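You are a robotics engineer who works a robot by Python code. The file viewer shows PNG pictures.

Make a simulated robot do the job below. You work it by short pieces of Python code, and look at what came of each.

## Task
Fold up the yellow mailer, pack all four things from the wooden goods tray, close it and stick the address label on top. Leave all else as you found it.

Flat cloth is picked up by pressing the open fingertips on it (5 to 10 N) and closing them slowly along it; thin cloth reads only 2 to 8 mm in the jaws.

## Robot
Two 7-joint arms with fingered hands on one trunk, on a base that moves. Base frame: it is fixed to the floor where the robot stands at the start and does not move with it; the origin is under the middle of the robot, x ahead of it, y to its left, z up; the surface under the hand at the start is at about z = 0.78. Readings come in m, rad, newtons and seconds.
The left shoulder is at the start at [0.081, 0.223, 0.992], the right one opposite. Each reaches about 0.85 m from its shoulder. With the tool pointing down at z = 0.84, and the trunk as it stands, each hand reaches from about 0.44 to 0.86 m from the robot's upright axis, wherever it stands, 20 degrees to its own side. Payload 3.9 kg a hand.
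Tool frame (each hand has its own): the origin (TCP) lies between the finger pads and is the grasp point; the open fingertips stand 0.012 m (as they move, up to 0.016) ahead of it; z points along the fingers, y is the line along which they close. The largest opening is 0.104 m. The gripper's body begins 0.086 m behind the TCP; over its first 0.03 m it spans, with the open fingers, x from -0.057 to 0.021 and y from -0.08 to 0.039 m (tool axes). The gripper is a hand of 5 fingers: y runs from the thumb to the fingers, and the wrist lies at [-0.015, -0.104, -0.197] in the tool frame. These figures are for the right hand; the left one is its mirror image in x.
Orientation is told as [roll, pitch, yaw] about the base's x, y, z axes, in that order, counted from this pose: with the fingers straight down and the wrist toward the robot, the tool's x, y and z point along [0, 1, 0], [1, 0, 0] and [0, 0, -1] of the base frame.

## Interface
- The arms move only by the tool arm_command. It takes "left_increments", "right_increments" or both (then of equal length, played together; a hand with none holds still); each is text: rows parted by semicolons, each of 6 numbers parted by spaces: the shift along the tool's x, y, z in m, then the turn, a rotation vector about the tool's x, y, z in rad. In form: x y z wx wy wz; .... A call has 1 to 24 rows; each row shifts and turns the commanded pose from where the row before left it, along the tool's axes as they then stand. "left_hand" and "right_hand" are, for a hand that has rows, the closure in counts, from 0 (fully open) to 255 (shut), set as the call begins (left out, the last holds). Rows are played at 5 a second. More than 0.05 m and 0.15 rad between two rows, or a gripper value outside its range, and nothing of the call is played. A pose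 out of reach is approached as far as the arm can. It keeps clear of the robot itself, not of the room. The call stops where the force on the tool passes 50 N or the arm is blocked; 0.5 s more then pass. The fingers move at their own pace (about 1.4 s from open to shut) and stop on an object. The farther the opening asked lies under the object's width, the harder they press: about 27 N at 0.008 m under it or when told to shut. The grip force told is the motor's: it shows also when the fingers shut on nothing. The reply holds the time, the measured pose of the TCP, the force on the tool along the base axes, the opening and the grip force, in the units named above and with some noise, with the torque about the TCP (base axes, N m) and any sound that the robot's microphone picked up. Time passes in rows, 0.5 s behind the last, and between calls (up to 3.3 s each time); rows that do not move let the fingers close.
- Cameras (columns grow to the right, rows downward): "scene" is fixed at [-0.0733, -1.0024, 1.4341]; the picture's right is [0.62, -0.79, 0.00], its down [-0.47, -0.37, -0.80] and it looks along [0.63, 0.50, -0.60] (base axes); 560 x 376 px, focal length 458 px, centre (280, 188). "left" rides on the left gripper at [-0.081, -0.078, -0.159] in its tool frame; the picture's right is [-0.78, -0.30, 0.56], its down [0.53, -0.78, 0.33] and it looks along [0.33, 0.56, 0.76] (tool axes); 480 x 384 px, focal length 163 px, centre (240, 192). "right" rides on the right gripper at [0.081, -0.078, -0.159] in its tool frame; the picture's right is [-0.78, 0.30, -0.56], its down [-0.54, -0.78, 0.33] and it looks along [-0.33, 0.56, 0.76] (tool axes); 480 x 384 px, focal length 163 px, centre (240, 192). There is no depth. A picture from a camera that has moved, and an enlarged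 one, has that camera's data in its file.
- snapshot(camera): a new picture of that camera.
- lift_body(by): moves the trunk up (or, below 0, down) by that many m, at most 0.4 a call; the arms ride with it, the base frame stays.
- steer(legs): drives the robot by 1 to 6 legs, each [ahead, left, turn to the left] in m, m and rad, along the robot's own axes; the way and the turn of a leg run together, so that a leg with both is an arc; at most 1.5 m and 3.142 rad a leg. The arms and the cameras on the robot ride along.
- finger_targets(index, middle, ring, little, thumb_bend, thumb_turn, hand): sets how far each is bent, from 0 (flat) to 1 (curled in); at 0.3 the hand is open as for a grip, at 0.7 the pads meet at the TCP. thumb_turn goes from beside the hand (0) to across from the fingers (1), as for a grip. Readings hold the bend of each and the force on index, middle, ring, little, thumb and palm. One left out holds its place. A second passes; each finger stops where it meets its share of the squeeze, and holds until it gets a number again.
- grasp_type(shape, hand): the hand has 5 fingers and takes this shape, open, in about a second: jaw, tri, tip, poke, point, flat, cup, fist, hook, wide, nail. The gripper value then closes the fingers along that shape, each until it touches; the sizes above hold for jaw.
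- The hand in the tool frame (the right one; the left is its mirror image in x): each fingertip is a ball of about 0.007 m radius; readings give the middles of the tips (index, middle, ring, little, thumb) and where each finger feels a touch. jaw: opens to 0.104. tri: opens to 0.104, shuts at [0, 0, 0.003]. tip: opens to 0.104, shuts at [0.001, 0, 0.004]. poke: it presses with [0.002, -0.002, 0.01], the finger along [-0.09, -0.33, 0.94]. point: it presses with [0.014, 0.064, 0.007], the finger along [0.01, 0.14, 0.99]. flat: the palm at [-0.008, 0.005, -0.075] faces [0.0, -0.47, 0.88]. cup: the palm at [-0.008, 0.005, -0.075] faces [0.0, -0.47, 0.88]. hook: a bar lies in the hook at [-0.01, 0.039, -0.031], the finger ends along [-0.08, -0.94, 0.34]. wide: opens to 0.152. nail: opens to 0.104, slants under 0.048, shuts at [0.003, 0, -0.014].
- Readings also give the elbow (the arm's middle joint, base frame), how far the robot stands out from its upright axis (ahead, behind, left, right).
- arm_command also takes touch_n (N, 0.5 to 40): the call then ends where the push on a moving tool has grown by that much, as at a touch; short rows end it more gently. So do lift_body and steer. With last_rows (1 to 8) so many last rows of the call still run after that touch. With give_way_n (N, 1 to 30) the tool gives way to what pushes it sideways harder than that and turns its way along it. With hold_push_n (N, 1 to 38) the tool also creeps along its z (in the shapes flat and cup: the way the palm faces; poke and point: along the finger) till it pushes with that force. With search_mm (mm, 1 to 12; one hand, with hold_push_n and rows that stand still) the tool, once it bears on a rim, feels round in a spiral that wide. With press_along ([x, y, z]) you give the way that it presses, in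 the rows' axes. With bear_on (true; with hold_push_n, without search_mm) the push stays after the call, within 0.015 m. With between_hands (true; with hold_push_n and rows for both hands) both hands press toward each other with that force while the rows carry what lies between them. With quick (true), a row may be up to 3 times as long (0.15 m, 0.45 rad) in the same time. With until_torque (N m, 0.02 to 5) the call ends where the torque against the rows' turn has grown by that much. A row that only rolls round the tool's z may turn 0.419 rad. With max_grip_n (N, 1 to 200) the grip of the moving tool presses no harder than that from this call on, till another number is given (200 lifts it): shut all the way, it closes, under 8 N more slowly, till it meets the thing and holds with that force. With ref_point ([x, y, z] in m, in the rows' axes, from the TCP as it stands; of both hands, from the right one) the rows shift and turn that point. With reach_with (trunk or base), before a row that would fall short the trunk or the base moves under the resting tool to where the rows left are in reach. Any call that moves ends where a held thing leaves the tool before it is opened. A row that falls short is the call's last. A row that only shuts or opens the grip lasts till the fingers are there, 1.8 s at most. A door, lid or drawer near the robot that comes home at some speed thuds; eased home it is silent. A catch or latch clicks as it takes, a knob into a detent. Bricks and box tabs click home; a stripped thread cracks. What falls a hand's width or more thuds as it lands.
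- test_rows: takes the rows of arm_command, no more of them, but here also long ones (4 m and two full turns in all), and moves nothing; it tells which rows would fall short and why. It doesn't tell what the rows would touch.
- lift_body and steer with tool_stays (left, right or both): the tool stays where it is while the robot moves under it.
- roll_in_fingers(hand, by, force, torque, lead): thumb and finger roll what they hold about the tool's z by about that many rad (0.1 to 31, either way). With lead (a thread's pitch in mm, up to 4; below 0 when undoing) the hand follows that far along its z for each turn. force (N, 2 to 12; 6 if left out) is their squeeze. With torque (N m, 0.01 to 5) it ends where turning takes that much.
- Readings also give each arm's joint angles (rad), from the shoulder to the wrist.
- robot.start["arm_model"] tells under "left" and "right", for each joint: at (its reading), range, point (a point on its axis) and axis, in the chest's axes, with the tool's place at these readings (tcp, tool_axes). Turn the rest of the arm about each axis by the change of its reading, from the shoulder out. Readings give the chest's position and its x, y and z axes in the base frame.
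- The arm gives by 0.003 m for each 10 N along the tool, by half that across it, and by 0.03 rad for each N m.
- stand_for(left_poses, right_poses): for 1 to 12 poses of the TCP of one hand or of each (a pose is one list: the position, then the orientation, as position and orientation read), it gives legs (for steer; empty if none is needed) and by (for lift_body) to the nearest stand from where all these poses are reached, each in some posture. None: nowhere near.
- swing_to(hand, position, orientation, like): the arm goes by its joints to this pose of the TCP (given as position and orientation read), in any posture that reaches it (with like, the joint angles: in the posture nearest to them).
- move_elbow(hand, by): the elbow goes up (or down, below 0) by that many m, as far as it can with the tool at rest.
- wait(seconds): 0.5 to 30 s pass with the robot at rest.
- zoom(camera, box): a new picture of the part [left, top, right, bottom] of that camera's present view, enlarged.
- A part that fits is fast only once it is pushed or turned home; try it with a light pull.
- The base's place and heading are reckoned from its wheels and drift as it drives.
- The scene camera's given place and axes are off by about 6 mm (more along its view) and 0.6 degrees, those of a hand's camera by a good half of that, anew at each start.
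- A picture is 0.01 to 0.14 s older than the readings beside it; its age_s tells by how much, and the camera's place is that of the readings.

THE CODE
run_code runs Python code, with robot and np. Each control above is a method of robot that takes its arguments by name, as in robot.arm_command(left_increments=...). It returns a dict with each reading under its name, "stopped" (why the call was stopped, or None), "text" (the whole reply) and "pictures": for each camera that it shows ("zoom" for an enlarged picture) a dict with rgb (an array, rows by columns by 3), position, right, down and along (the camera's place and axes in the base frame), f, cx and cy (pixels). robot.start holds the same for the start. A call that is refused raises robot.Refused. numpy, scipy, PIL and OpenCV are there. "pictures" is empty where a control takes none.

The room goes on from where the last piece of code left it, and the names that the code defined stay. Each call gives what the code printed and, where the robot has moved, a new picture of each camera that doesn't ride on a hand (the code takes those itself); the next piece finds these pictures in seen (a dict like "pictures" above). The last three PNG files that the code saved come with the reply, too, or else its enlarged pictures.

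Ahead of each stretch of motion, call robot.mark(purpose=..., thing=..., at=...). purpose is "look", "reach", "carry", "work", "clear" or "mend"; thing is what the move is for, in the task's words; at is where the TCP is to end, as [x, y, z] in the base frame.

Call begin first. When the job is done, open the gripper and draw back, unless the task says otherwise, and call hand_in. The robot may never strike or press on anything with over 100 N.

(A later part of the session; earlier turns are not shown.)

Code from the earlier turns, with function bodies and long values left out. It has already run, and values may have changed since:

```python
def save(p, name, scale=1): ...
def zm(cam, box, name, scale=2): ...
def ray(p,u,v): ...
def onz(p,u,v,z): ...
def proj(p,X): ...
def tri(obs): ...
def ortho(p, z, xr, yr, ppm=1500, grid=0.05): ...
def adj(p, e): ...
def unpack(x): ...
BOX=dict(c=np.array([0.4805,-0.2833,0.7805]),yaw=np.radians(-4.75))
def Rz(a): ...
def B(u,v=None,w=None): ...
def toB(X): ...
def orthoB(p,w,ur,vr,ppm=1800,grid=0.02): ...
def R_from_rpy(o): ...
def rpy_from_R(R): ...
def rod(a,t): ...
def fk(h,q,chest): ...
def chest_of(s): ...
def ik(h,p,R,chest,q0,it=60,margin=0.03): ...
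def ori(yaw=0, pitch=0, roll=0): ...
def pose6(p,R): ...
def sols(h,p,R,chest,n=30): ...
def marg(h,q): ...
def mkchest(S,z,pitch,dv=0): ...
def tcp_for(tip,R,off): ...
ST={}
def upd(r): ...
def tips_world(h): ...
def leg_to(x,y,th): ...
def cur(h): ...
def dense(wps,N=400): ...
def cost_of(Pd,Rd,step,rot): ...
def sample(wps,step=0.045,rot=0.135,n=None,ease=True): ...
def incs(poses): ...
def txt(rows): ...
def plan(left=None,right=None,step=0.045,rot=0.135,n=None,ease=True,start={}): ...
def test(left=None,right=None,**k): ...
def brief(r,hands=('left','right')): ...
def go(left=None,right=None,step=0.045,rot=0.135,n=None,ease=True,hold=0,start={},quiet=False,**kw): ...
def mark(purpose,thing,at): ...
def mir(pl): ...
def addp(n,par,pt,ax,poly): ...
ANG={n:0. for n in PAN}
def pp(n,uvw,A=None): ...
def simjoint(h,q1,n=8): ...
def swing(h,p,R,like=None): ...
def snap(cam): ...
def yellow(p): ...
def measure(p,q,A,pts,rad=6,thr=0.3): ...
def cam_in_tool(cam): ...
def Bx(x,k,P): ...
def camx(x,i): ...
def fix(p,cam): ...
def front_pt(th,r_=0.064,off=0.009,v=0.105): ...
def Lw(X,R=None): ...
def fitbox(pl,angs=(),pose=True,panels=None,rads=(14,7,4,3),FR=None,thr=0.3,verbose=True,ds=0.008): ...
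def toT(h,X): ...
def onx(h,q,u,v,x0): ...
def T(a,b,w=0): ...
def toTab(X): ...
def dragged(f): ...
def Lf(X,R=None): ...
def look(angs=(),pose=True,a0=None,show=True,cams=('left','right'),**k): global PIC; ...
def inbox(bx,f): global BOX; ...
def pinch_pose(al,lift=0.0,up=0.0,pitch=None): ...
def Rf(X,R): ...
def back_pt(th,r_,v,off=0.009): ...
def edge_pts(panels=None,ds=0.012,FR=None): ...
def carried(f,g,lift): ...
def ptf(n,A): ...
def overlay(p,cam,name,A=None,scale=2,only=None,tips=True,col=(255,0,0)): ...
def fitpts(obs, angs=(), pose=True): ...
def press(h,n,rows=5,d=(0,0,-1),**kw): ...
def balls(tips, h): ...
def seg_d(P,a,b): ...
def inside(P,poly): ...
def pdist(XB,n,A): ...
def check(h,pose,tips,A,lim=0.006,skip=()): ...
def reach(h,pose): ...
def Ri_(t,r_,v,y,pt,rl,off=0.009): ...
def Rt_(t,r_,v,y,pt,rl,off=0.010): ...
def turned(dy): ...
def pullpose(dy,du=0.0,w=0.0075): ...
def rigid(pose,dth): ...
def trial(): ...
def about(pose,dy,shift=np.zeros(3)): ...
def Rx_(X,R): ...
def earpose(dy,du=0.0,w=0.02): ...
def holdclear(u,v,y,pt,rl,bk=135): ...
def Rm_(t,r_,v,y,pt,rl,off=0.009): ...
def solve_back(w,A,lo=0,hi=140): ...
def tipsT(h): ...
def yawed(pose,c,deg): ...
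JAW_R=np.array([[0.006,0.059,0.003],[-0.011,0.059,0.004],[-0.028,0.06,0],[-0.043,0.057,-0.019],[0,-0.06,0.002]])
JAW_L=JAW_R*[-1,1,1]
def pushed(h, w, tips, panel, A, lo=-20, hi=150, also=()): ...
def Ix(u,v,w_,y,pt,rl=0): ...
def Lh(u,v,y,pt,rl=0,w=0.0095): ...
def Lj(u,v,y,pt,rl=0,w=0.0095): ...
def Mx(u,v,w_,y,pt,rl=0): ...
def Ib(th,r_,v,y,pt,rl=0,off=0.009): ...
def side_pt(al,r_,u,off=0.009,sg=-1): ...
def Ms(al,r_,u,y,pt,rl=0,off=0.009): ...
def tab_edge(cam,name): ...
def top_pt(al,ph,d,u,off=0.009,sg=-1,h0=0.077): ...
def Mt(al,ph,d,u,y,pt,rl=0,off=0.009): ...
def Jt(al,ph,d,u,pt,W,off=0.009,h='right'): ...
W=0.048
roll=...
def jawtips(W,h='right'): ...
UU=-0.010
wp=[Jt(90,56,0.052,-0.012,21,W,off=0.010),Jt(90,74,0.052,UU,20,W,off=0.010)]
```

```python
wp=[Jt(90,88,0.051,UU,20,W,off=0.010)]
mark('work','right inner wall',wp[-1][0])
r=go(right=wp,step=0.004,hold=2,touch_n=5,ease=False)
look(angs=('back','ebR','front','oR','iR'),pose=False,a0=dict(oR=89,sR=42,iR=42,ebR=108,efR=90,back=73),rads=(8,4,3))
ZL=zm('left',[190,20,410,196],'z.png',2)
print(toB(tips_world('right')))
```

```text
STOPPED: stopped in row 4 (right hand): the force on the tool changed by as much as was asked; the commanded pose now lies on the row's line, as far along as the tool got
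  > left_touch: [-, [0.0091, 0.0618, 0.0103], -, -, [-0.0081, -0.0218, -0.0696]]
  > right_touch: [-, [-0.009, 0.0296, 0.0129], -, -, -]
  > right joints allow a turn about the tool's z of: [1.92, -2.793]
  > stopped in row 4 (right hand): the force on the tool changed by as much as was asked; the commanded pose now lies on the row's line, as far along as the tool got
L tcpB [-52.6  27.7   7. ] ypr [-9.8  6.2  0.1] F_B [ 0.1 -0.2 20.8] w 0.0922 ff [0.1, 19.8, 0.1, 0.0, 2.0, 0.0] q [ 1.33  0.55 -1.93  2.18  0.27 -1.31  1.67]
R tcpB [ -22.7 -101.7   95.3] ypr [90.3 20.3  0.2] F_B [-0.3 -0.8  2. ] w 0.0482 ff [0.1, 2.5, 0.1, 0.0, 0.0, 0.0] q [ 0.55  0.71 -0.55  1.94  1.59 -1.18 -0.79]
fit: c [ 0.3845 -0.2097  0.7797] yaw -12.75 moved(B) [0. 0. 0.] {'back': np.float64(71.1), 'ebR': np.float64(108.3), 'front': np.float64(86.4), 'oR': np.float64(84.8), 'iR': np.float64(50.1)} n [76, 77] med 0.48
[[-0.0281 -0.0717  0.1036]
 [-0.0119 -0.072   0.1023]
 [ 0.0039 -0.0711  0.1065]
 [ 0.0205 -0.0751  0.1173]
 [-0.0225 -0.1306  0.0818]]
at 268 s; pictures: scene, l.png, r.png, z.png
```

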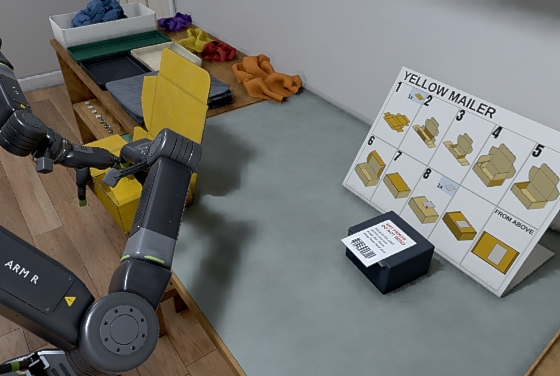

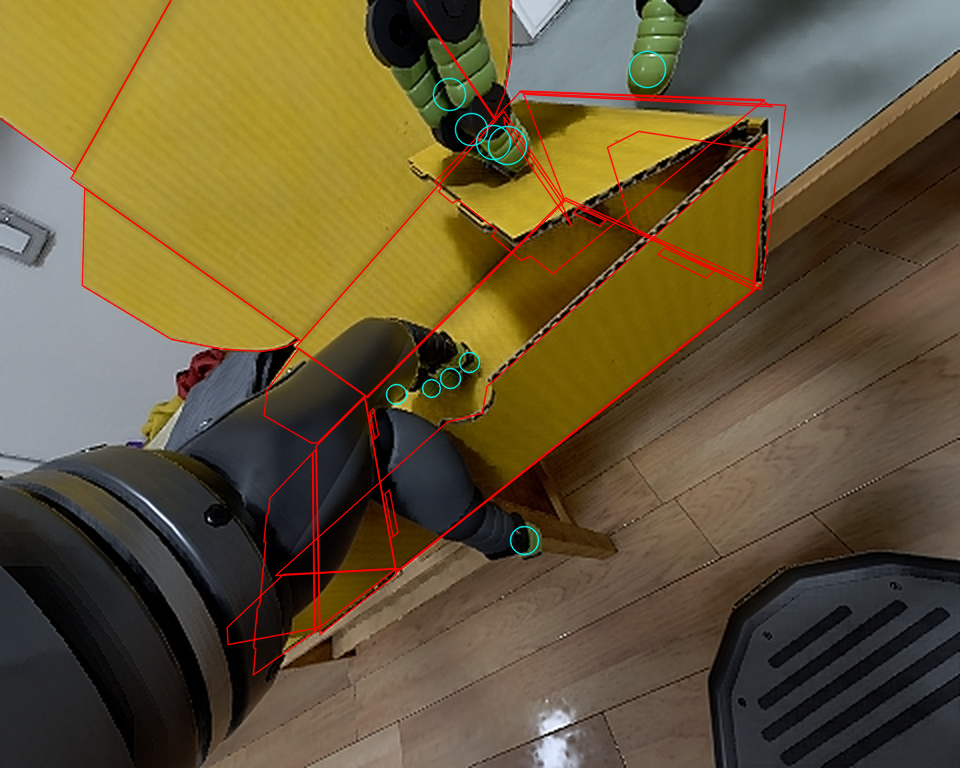

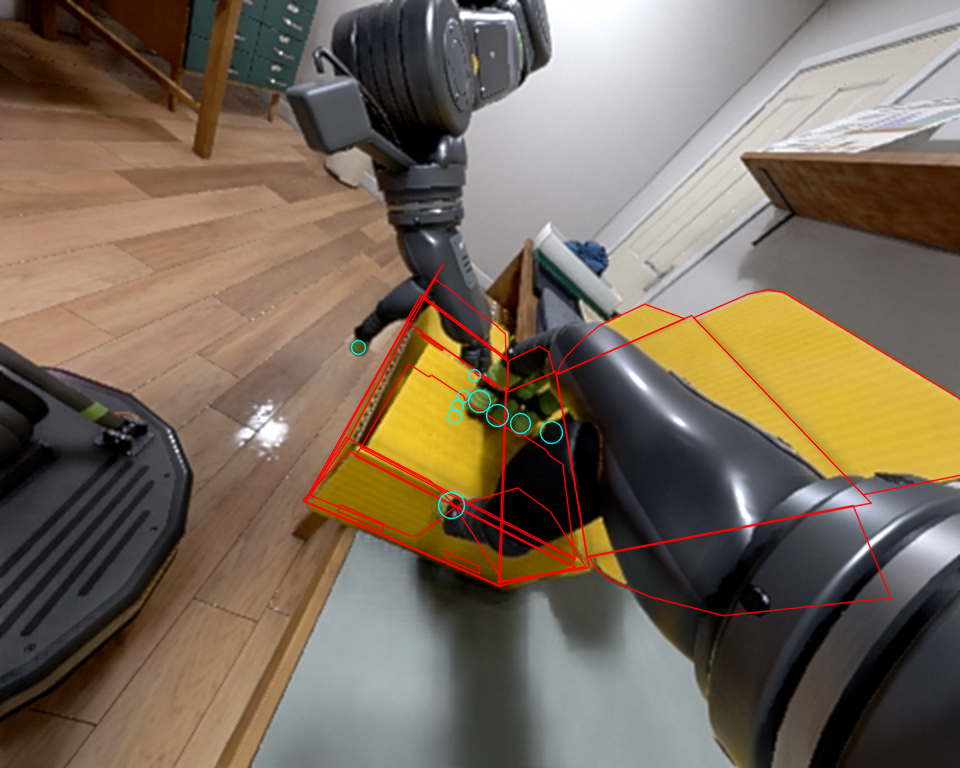

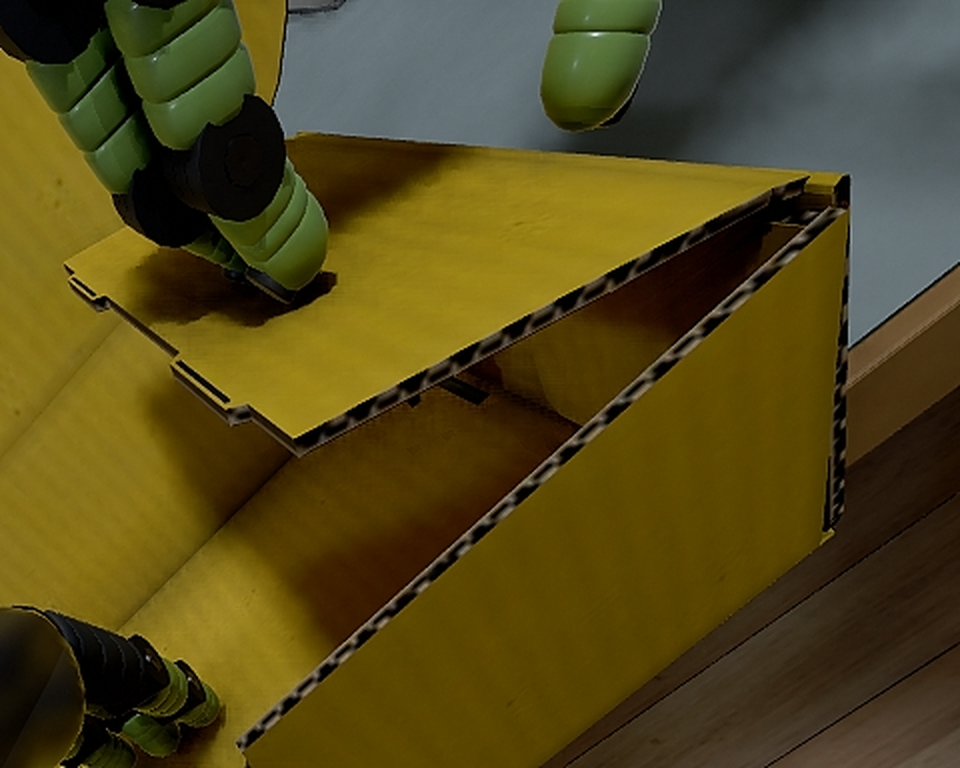

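```python
z0=toB(tips_world('right'))[1]
mark('work','right inner wall',cur('right')[0]-[0,0,0.012])
r=press('right',7,rows=6)
print(z0,toB(tips_world('right'))[1])
look(angs=('back',),pose=False,a0=dict(oR=89,sR=40,iR=42,ebR=108,efR=90,back=74),rads=(8,4,3))
ZL=zm('left',[190,20,410,196],'z.png',2)
```

```text
> left_mean force: [-0.74, 0.61, 21.68]
  > left_touch: [-, [0.01, 0.0623, 0.0119], -, -, [-0.008, -0.0219, -0.0697]]
  > right_mean force: [0.51, -0.41, 4.33]
  > right_touch: [-, [-0.0094, 0.0311, 0.012], -, -, -]
  > right joints allow a turn about the tool's z of: [1.92, -2.793]
L tcpB [-52.6  28.1   7.3] ypr [-9.6  6.3  0.1] F_B [-0.9  0.6 22.1] w 0.096 ff [0.1, 21.3, 0.0, 0.0, 0.5, 0.0] q [ 1.33  0.55 -1.93  2.18  0.26 -1.31  1.67]
R tcpB [ -23.  -101.1   92.9] ypr [90.3 20.5 -0.1] F_B [ 0.  -0.1  6.1] w 0.0486 ff [0.3, 5.9, 0.0, 0.0, 0.0, 0.0] q [ 0.54  0.71 -0.55  1.93  1.59 -1.17 -0.8 ]
[-0.0119 -0.072   0.1023] [-0.0119 -0.069   0.1002]
fit: c [ 0.3845 -0.2097  0.7797] yaw -12.75 moved(B) [0. 0. 0.] {'back': np.float64(72.0)} n [71, 74] med 0.68
at 272 s; pictures: scene, l.png, r.png, z.png
```

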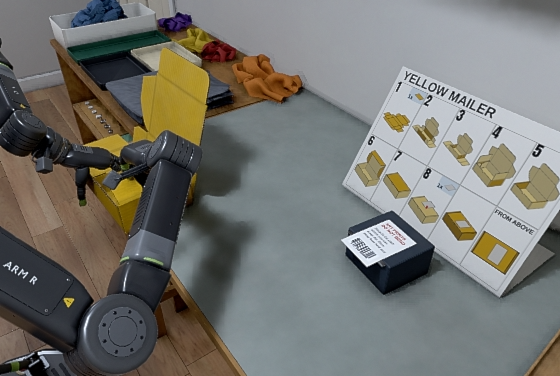

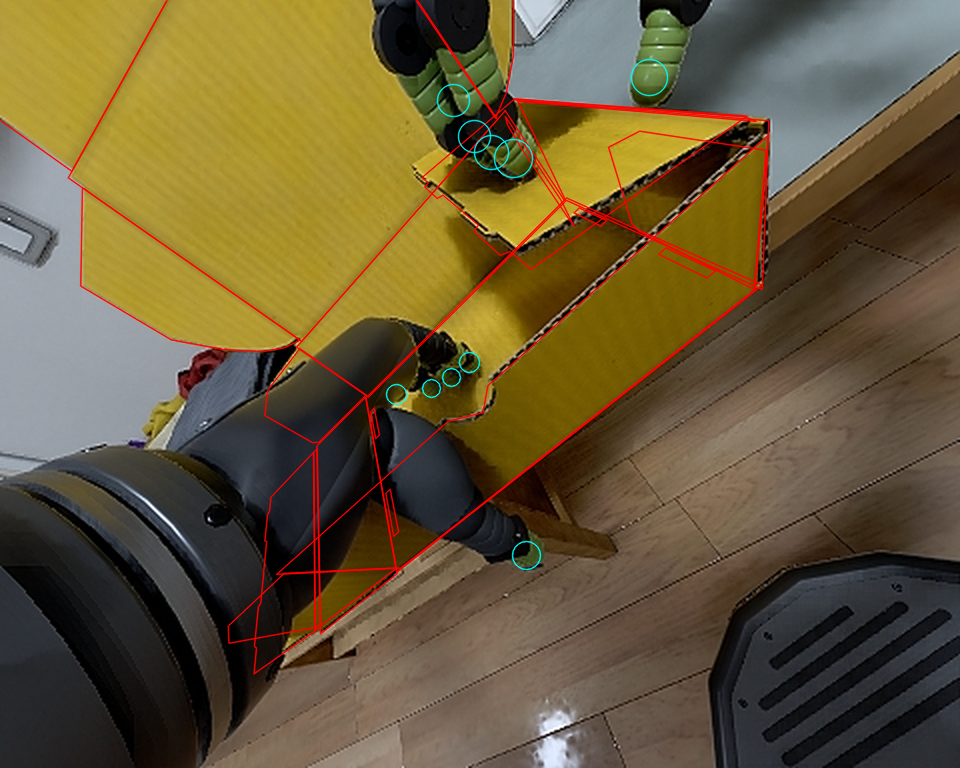

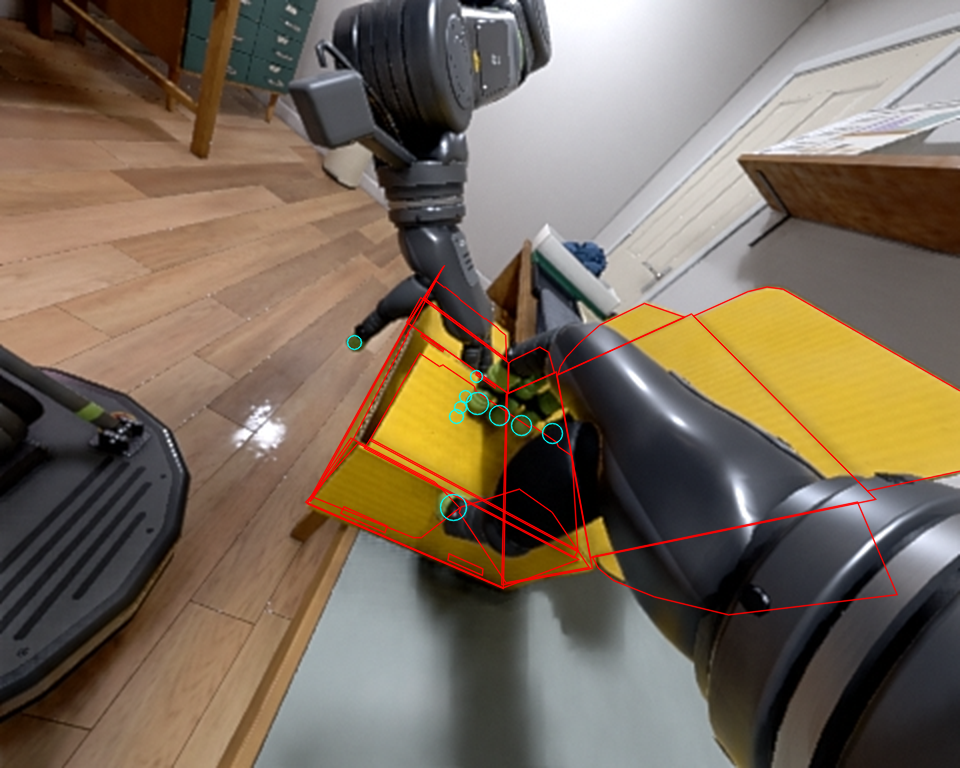

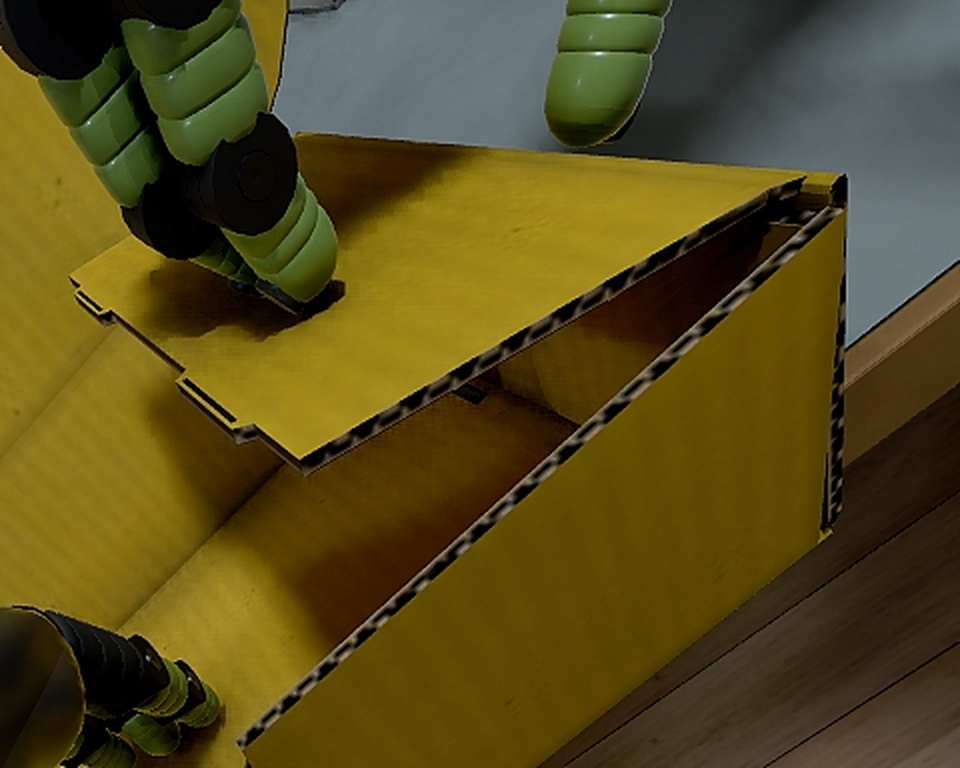

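```python
ANG.update(oR=89.5,sR=38,iR=40,back=72,lid=1,tuck=0)
def lid_pose(th,r_,v,y,pt): return (back_pt(th,r_,v,0.0)+Rz(BOX['yaw'])@[0,0,0],ori(y,pt,0))
pL,RL_=cur('left')
VL=0.05
g=lid_pose(73,0.272,VL,-3,-10)
upL=[(pL+[0,0,0.05],RL_),(B(-0.035,0.04,0.15),ori(-8,8,0)),(B(0.045,VL,0.275),ori(-5,10,0)),(B(0.125,VL,0.305),ori(-3,2,0)),(B(0.162,VL,0.288),ori(-3,-8,0)),g]
for w in sample([cur('left')]+upL,0.025,0.15,None,False)[0]: print(np.round(toB(w[0])*1000),check('left',w,JAW_L,ANG,lim=0.015),round(reach('left',w),3))
pull=[lid_pose(80,0.272,VL,-3,-7),lid_pose(87,0.272,VL,-3,-4)]
test(left=upL+pull)
print(check('right',cur('right'),tipsT('right'),dict(ANG,back=88),lim=0.02))
```

```text
[-53.  28.   7.] ['base:mid1.0 +0in@(7,29)', 'front:th0.2 -9out@(-156,32)', 'table:mid1.0 +2'] 0.329
[-53.  28.  31.] ['front:th0.4 +2out@(-158,34)'] 0.317
[-53.  28.  55.] ['front:th0.8 +10out@(-149,36)'] 0.306
[-51.  29.  79.] [] 0.297
[-48.  33. 102.] [] 0.29
[-42.  37. 125.] [] 0.286
[-36.  40. 148.] [] 0.286
[-28.  41. 170.] [] 0.289
[-18.  43. 192.] [] 0.296
[ -7.  44. 213.] [] 0.306
[  6.  46. 233.] [] 0.318
[ 20.  48. 252.] [] 0.333
[ 37.  49. 269.] [] 0.351
[ 57.  51. 282.] [] 0.374
[ 78.  51. 292.] [] 0.402
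[100.  50. 301.] ['tuck:mid1.0 +12in@(391,58)'] 0.435
[124.  50. 305.] [] 0.47
[147.  50. 301.] [] 0.509
[162.  50. 285.] [] 0.541
[159.  50. 261.] [] 0.539
13 rows: every row is in reach
left fingertips at the last pose, as now bent (base frame): [[0.551, -0.208, 1.021], [0.555, -0.191, 1.02], [0.56, -0.176, 1.024], [0.565, -0.161, 1.043], [0.44, -0.17, 1.038]]
['efR:th1.0 +8out@(-154,-178)', 'oR:th1.0 +1out@(-23,-198)', 'sR:th1.0 +1out@(-23,-191)', 'iR:idx1.0 +0out@(-29,-249)']
at 275 s; pictures: scene
```

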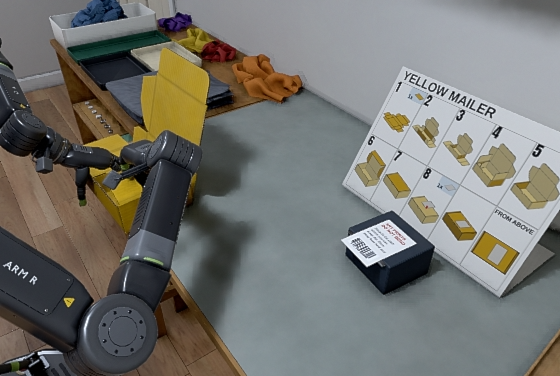

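```python
mark('reach','lid',g[0])
r=go(left=upL[:1],step=0.02,quiet=True); print(r['right_contact_force'],r['right_finger forces'])
pL2=cur('left')
r=go(left=upL[1:],step=0.04)
look(angs=('back','front','iR'),pose=True,rads=(8,4,3))
print(toB(tips_world('left')),toB(tips_world('right')))
```

```text
[-0.6, -0.8, 2.8] [0.0, 2.9, 0.1, 0.1, 0.0, 0.0]
  > right_touch: [-, [-0.0082, 0.0301, 0.0124], -, -, -]
  > left joints allow a turn about the tool's z of: [1.396, -1.396]
L tcpB [159.3  49.7 263. ] ypr [-3.2 -9.8  0. ] F_B [0.1 0.1 0.1] w 0.0941 ff [0.1, 0.0, 0.0, 0.0, 0.1, 0.0] q [ 1.8   0.3  -1.51  1.25  1.36 -1.39  0.8 ]
R tcpB [ -21.  -102.8   88.9] ypr [89.9 20.1  0.1] F_B [-0.1 -0.   3.1] w 0.0481 ff [0.0, 2.5, 0.0, 0.0, 0.0, 0.0] q [ 0.54  0.72 -0.55  1.94  1.58 -1.16 -0.79]
fit: c [ 0.3886 -0.2093  0.7797] yaw -12.37 moved(B) [3.9 1.3 0. ] {'back': np.float64(73.9), 'front': np.float64(84.9), 'iR': np.float64(40.0)} n [118, 58] med 0.55
[[0.2137 0.0372 0.25  ]
 [0.2143 0.0548 0.2488]
 [0.2157 0.0706 0.2527]
 [0.2176 0.0864 0.2719]
 [0.0972 0.0511 0.2724]] [[-0.0315 -0.0731  0.0954]
 [-0.014  -0.074   0.0957]
 [ 0.0014 -0.0736  0.1   ]
 [ 0.0179 -0.0778  0.1109]
 [-0.0258 -0.1329  0.0755]]
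at 282 s; pictures: scene, l.png, r.png
```

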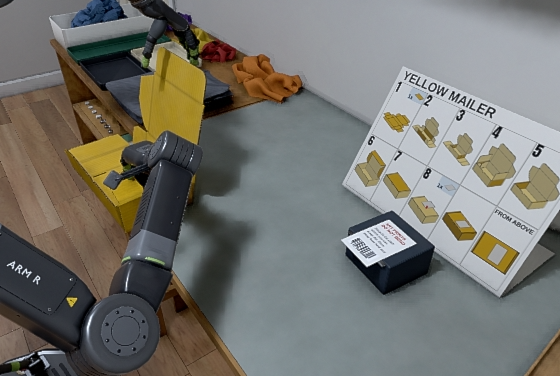

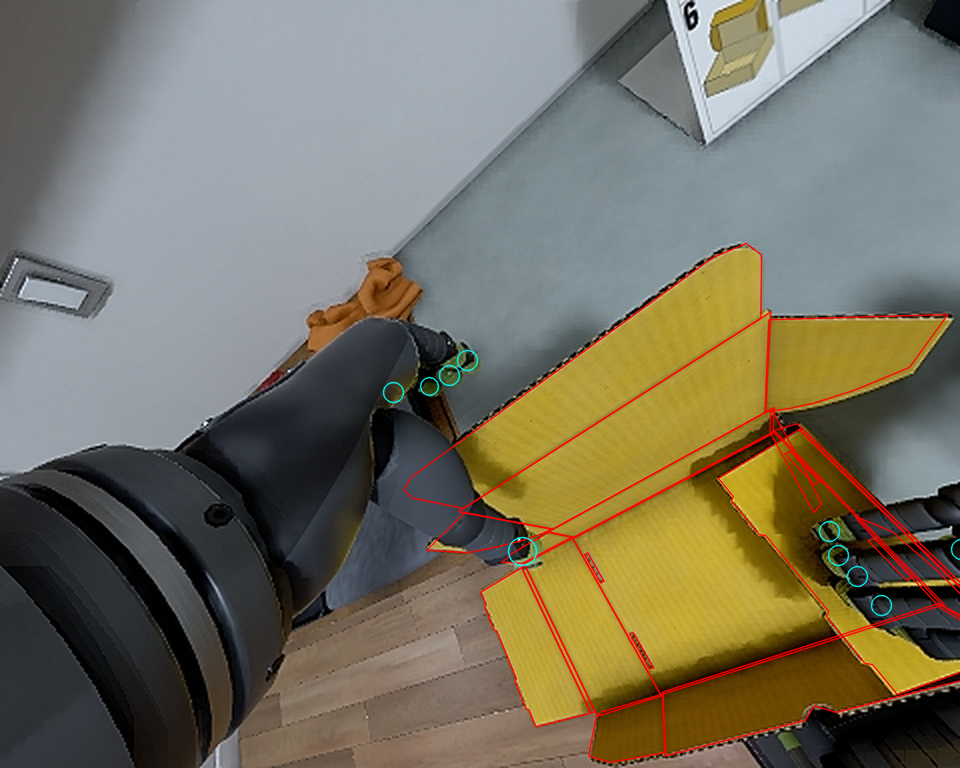

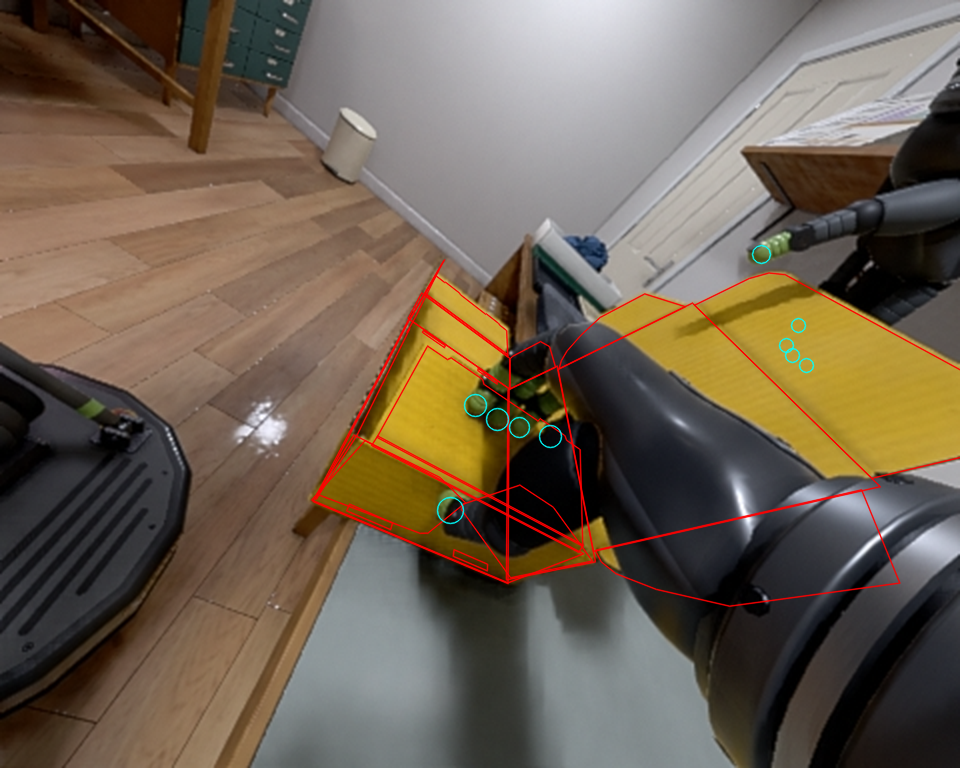

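```python
g=lid_pose(75,0.272,VL,-3,-10)
mark('work','lid',lid_pose(87,0.27,VL,-3,-4)[0])
r=go(left=[g],n=2,hold=5,left_hand=255,max_grip_n=10)
pull=[lid_pose(81,0.2705,VL,-2,-7),lid_pose(87.5,0.269,VL,-1,-4)]
r=go(left=pull,step=0.012,hold=2)
look(angs=('back','lid','tuck','front','iR','ebR'),pose=True,a0=dict(back=86,lid=2,ebR=95),rads=(8,4,3))
print(toB(tips_world('left')),toB(tips_world('right')))
zm('left',[300,170,480,314],'z.png',2)
```

```text
> left_mean force: [-0.07, -0.03, -0.1]
  > right_mean force: [-0.26, -0.19, 2.73]
  > right_touch: [-, [-0.0093, 0.0295, 0.012], -, -, -]
  > left joints allow a turn about the tool's z of: [1.396, -1.396]
L tcpB [148.2  49.5 261.7] ypr [ -3.2 -10.    0.1] F_B [-0.   0.1  0.3] w 0.0507 ff [0.1, 0.0, 0.0, 0.1, 0.0, 0.0] q [ 1.8   0.32 -1.51  1.29  1.35 -1.4   0.83]
R tcpB [ -25.3 -103.7   89.3] ypr [89.5 20.1  0.1] F_B [-1.6 -0.   2.6] w 0.0478 ff [0.0, 2.6, 0.1, 0.0, 0.1, 0.0] q [ 0.54  0.72 -0.55  1.94  1.58 -1.16 -0.79]
  > left_mean force: [0.51, 0.7, 0.16]
  > left_touch: [[-0.0044, -0.002, 0.0043], [0.0115, -0.002, 0.0044], [0.0287, -0.0029, 0.0003], [0.0428, -0.0044, -0.013], [-0.0004, -0.0051, 0.003]]
  > right_mean force: [-0.4, -0.6, 1.61]
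  > right_touch: [-, [-0.0081, 0.0299, 0.0122], -, -, -]
  > left joints allow a turn about the tool's z of: [2.269, -1.92]
L tcpB [ 90.8  53.2 270.4] ypr [-1.  -4.2 -0.2] F_B [ 0.2  1.7 -0.6] w 0.0 ff [4.8, 2.1, 2.2, 0.2, 8.8, 0.0] q [ 1.82  0.47 -1.52  1.67  1.25 -1.43  1.11]
R tcpB [ -25.3 -103.6   88.7] ypr [89.5 19.9  0.1] F_B [ 0.3 -1.8  1.8] w 0.048 ff [0.0, 1.7, 0.2, 0.0, 0.0, 0.0] q [ 0.53  0.71 -0.56  1.93  1.58 -1.16 -0.8 ]
fit: c [ 0.3872 -0.2083  0.7797] yaw -12.19 moved(B) [-1.5  0.6  0. ] {'back': np.float64(89.7), 'lid': np.float64(-2.5), 'tuck': np.float64(0.3), 'front': np.float64(84.2), 'iR': np.float64(40.0), 'ebR': np.float64(77.4)} n [140, 76] med 0.62
[[0.0955 0.0464 0.267 ]
 [0.096  0.0634 0.2659]
 [0.0956 0.0802 0.2685]
 [0.0957 0.095  0.2821]
 [0.0825 0.0526 0.2678]] [[-0.0298 -0.0733  0.0951]
 [-0.0123 -0.0743  0.0954]
 [ 0.0031 -0.074   0.0998]
 [ 0.0196 -0.0782  0.1106]
 [-0.0244 -0.1332  0.0754]]
at 287 s; pictures: scene, l.png, r.png, z.png
```

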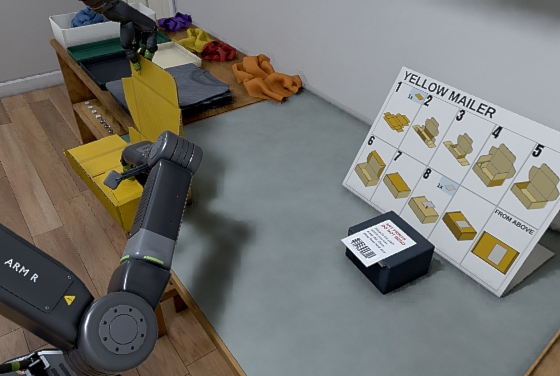

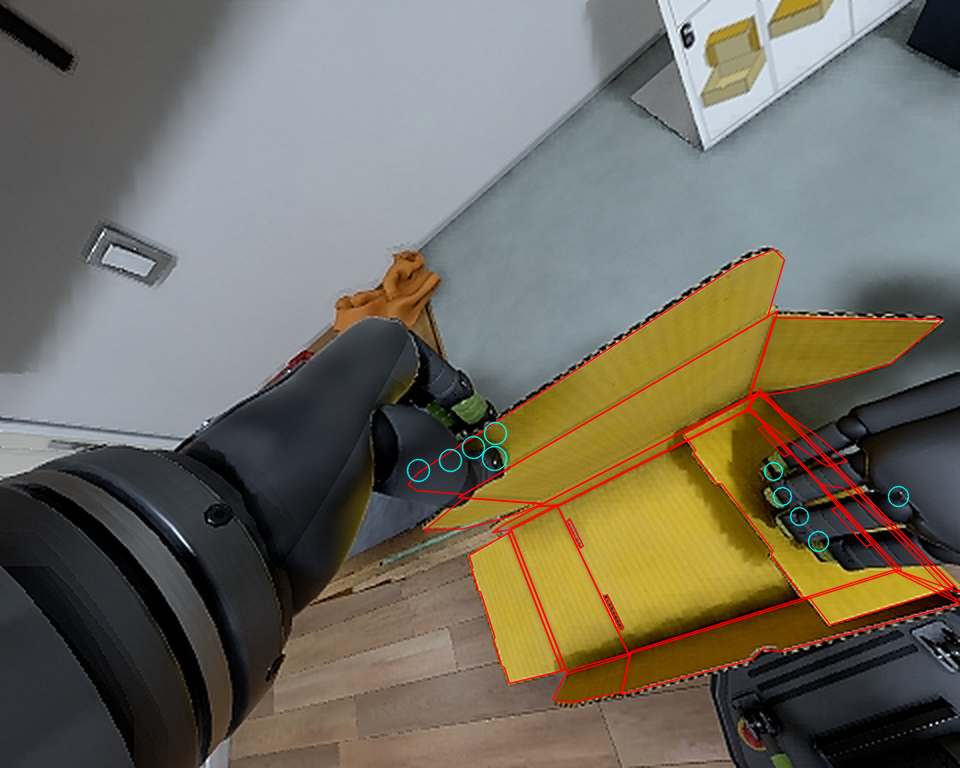

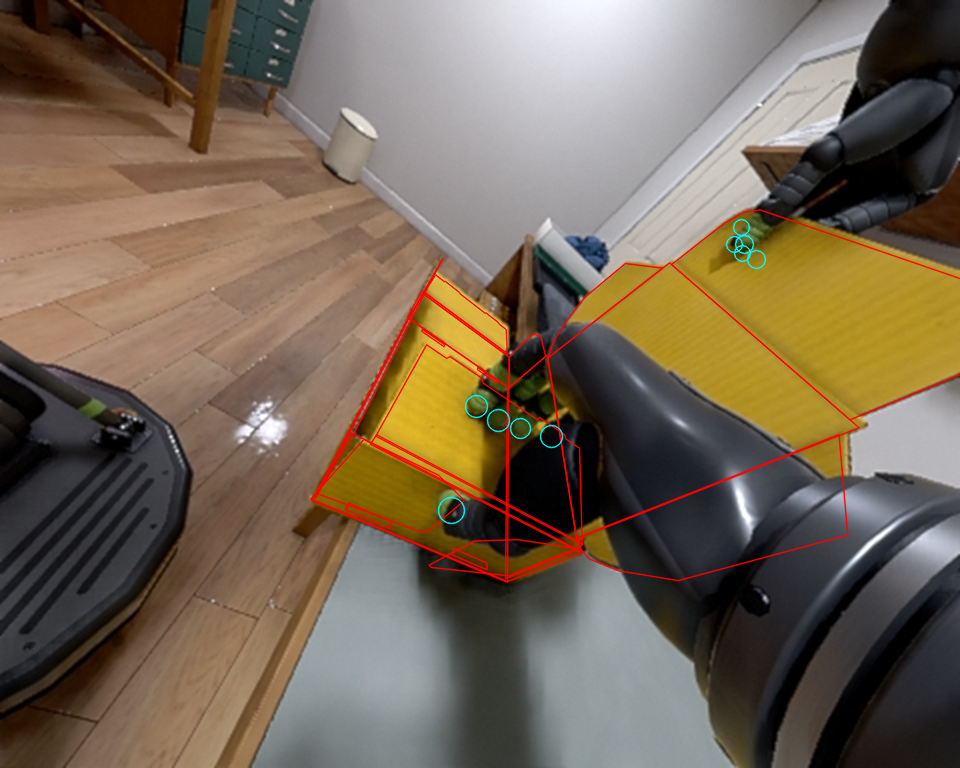

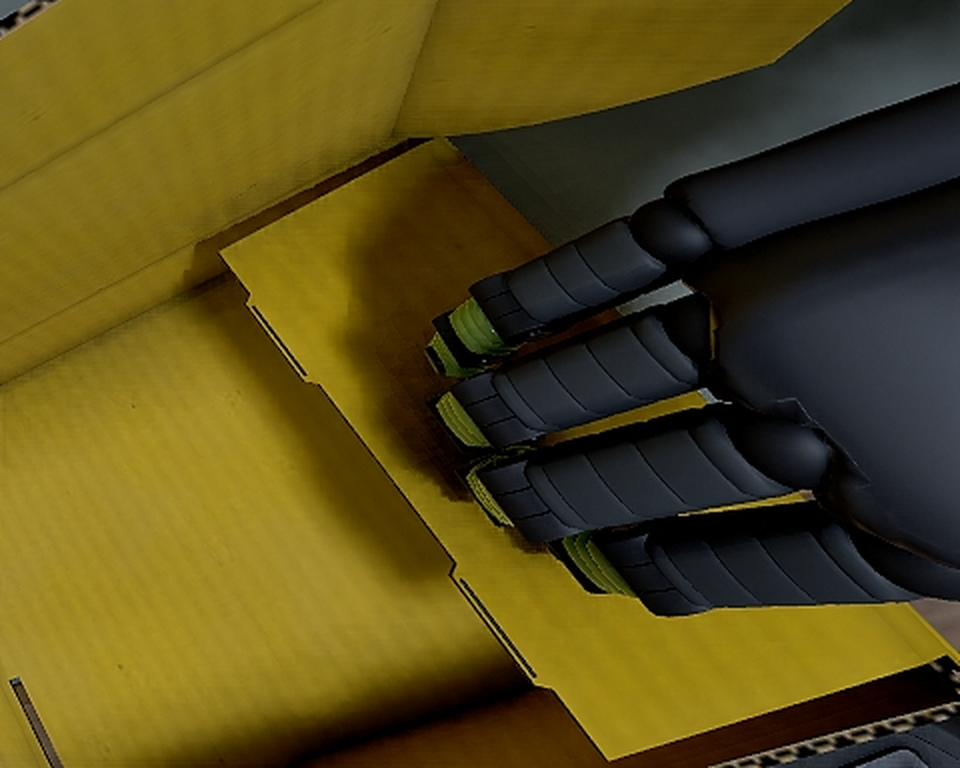

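```python
BOX['yaw']=np.radians(-12.35); BOX['c']=np.array([0.3868,-0.2093,0.7797])
TR=tipsT('right')
def Th(v,w_,pt,u=-0.024): R=ori(90,pt,0); return (tcp_for(B(u,v,w_),R,TR[4]),R)
print(toB(tips_world('right'))[4])
wp=[Th(-0.1305,0.064,19),Th(-0.130,0.052,14),Th(-0.130,0.040,8)]
mark('work','right inner wall',wp[-1][0])
r=go(right=wp,step=0.006,hold=2)
look(angs=('back','front','oR','iR'),pose=True,a0=dict(oR=90,sR=62,iR=66,ebR=90,efR=90),rads=(8,4,3))
print(toB(tips_world('right')))
zm('left',[300,170,480,314],'z.png',2)
```

```text
[-0.0238 -0.1322  0.0754]
  > left_mean force: [0.24, 0.88, -0.09]
  > left_touch: [[-0.0046, -0.0025, 0.0049], [0.0116, -0.0021, 0.0043], [0.0281, -0.0027, 0.0006], -, [0.0004, -0.0051, 0.0031]]
  > right_mean force: [-0.01, 0.81, 2.04]
  > right_touch: [-, [-0.0139, 0.0304, 0.0122], -, -, [0.0002, -0.0245, 0.0036]]
  > right joints allow a turn about the tool's z of: [2.094, -2.793]
L tcpB [ 92.1  52.4 269.1] ypr [-1.  -4.4 -0.2] F_B [-0.6  0.4  0.5] w 0.0 ff [4.9, 2.1, 2.3, 0.4, 9.2, 0.0] q [ 1.82  0.47 -1.52  1.67  1.25 -1.43  1.11]
R tcpB [-24.7 -98.1  47.2] ypr [90.1  8.  -0.1] F_B [-0.1 -0.2  2.1] w 0.048 ff [0.3, 1.8, 0.0, 0.0, 0.4, 0.0] q [ 0.61  0.66 -0.7   1.9   1.37 -1.24 -0.69]
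fit: c [ 0.3873 -0.2091  0.7797] yaw -12.26 moved(B) [0.4 0.3 0. ] {'back': np.float64(89.8), 'front': np.float64(84.5), 'oR': np.float64(91.5), 'iR': np.float64(65.8)} n [132, 83] med 0.7
[[-0.0314 -0.0669  0.047 ]
 [-0.0139 -0.0676  0.0476]
 [ 0.0015 -0.0661  0.0518]
 [ 0.0179 -0.0678  0.0633]
 [-0.0252 -0.1295  0.0402]]
at 289 s; pictures: scene, l.png, r.png, z.png
```

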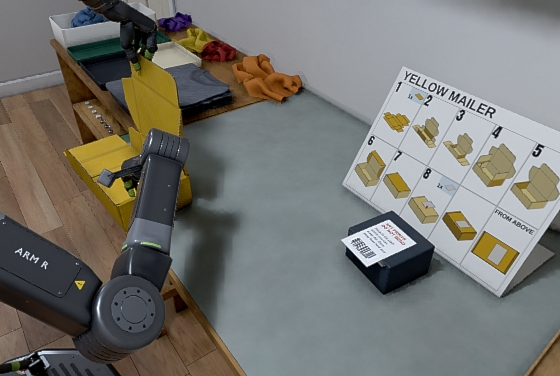

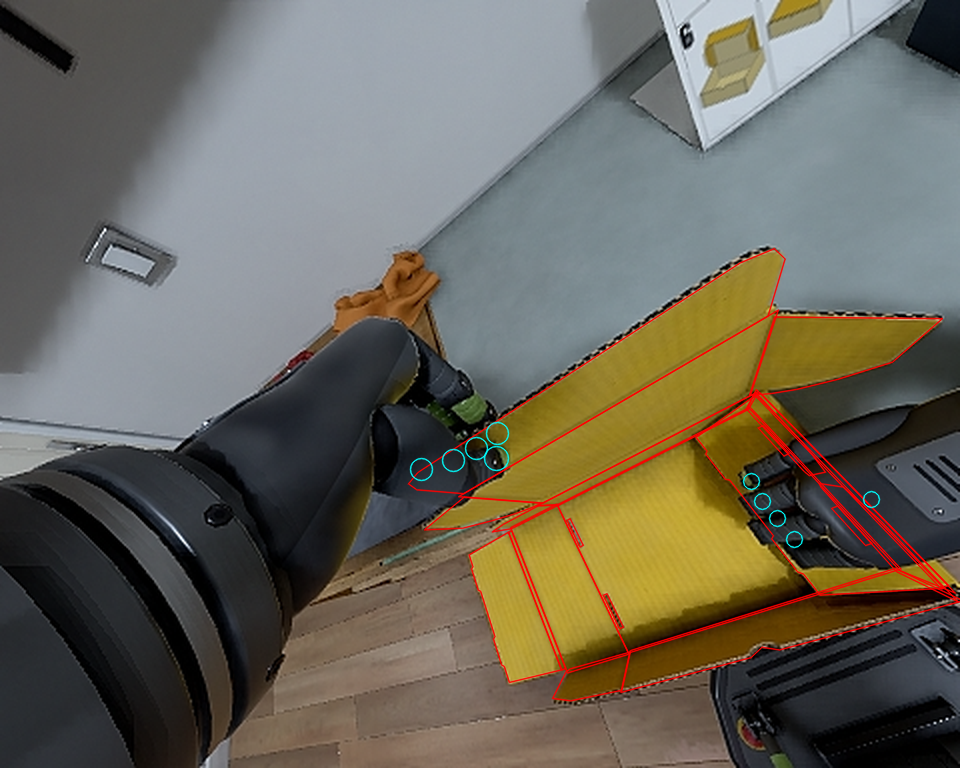

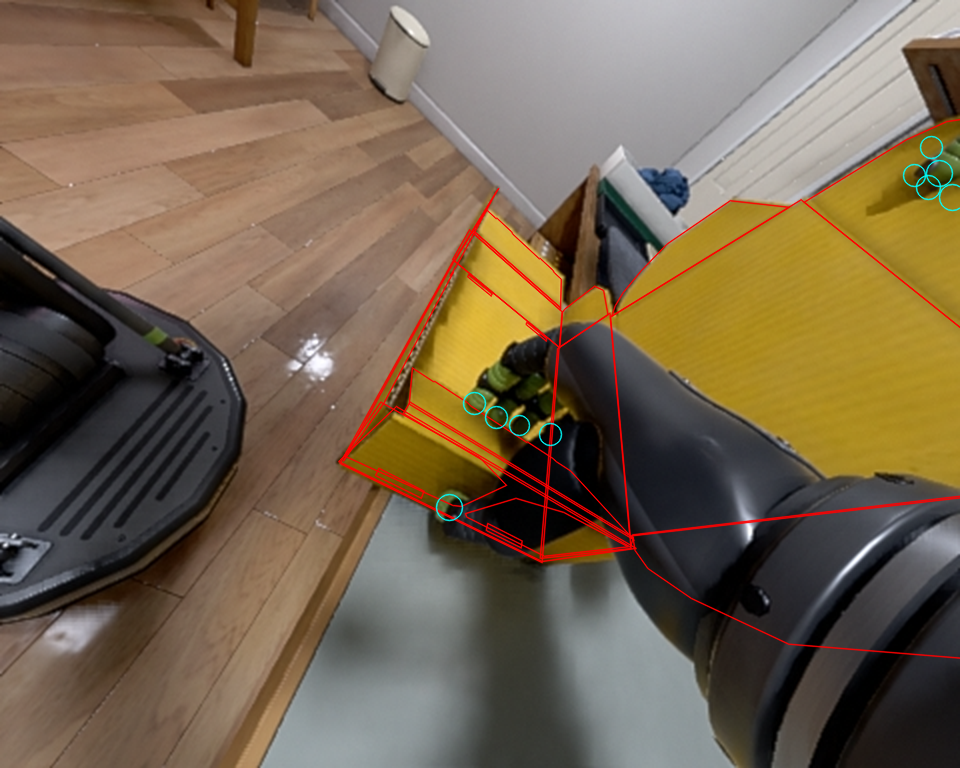

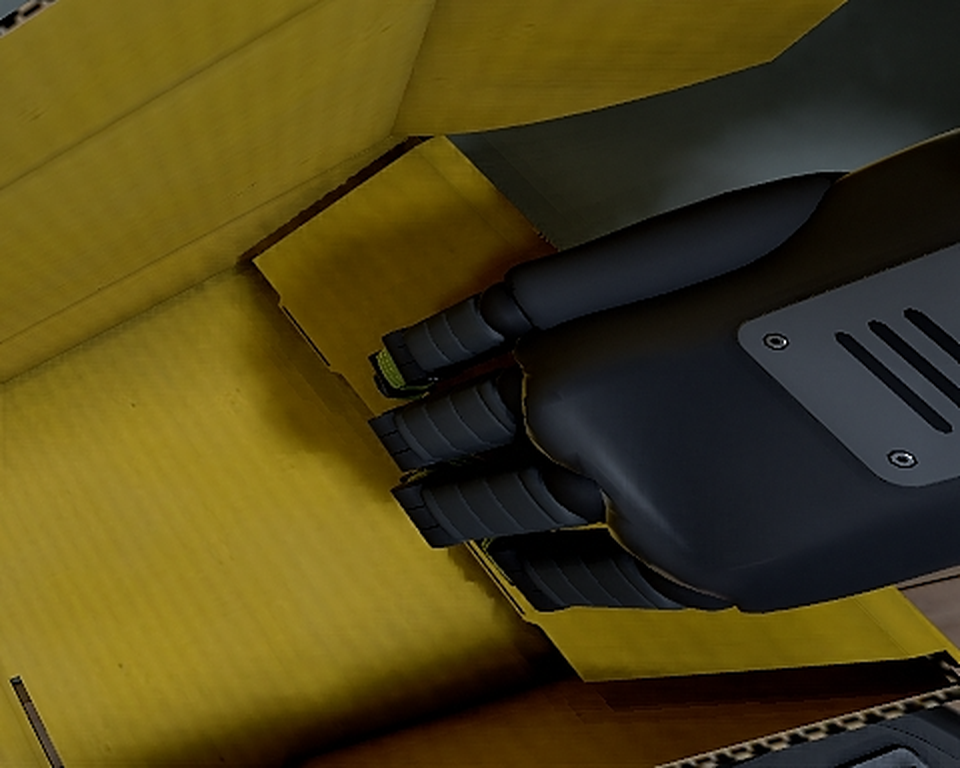

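```python
w=(B(-0.0247,-0.1165,0.034),ori(90,5,0))
mark('work','right inner wall',w[0])
r=go(right=[w],n=8,ease=False,hold=4,right_hand=255,max_grip_n=10)
print(r['text'] if 'sound' in r['text'] or 'click' in r['text'] else 'no sound')
look(angs=('back','front','oR','iR'),pose=True,a0=dict(oR=90,sR=85,iR=90),rads=(8,4,3))
print(toB(tips_world('right')))
zm('left',[330,180,480,300],'z.png',2)
```

```text
> left_mean force: [-0.04, 0.33, 0.25]
  > left_touch: [[-0.006, -0.0011, 0.004], [0.0098, -0.0025, 0.0043], [0.0281, -0.0027, 0.0014], -, [-0.0001, -0.0055, 0.0029]]
  > right_mean force: [-0.21, -0.85, 1.34]
  > right_touch: [[0.0056, 0.0134, 0.005], [-0.0121, 0.0142, 0.0053], -, -, [0.0001, -0.0122, 0.0029]]
  > right joints allow a turn about the tool's z of: [2.269, -2.793]
L tcpB [ 91.9  51.  269.9] ypr [-1.1 -4.2 -0.2] F_B [ 0.4  1.1 -0.6] w 0.0 ff [5.6, 1.8, 2.0, 0.0, 9.4, 0.0] q [ 1.82  0.47 -1.52  1.67  1.25 -1.43  1.11]
R tcpB [ -27.  -116.2   33.9] ypr [90.1  4.9  0.2] F_B [-0.9 -1.1  1.5] w 0.023 ff [3.8, 1.9, 0.1, 0.2, 7.2, 0.0] q [ 0.61  0.69 -0.71  1.89  1.36 -1.25 -0.71]
no sound
fit: c [ 0.3825 -0.2128  0.7797] yaw -9.84 moved(B) [-3.9 -4.7  0. ] {'back': np.float64(88.2), 'front': np.float64(84.7), 'oR': np.float64(99.6), 'iR': np.float64(86.5)} n [139, 87] med 0.62
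[[-0.0331 -0.0921  0.0317]
 [-0.0159 -0.0923  0.032 ]
 [-0.0001 -0.0911  0.0356]
 [ 0.0165 -0.0961  0.047 ]
 [-0.0282 -0.1276  0.0305]]
at 292 s; pictures: scene, l.png, r.png, z.png
```

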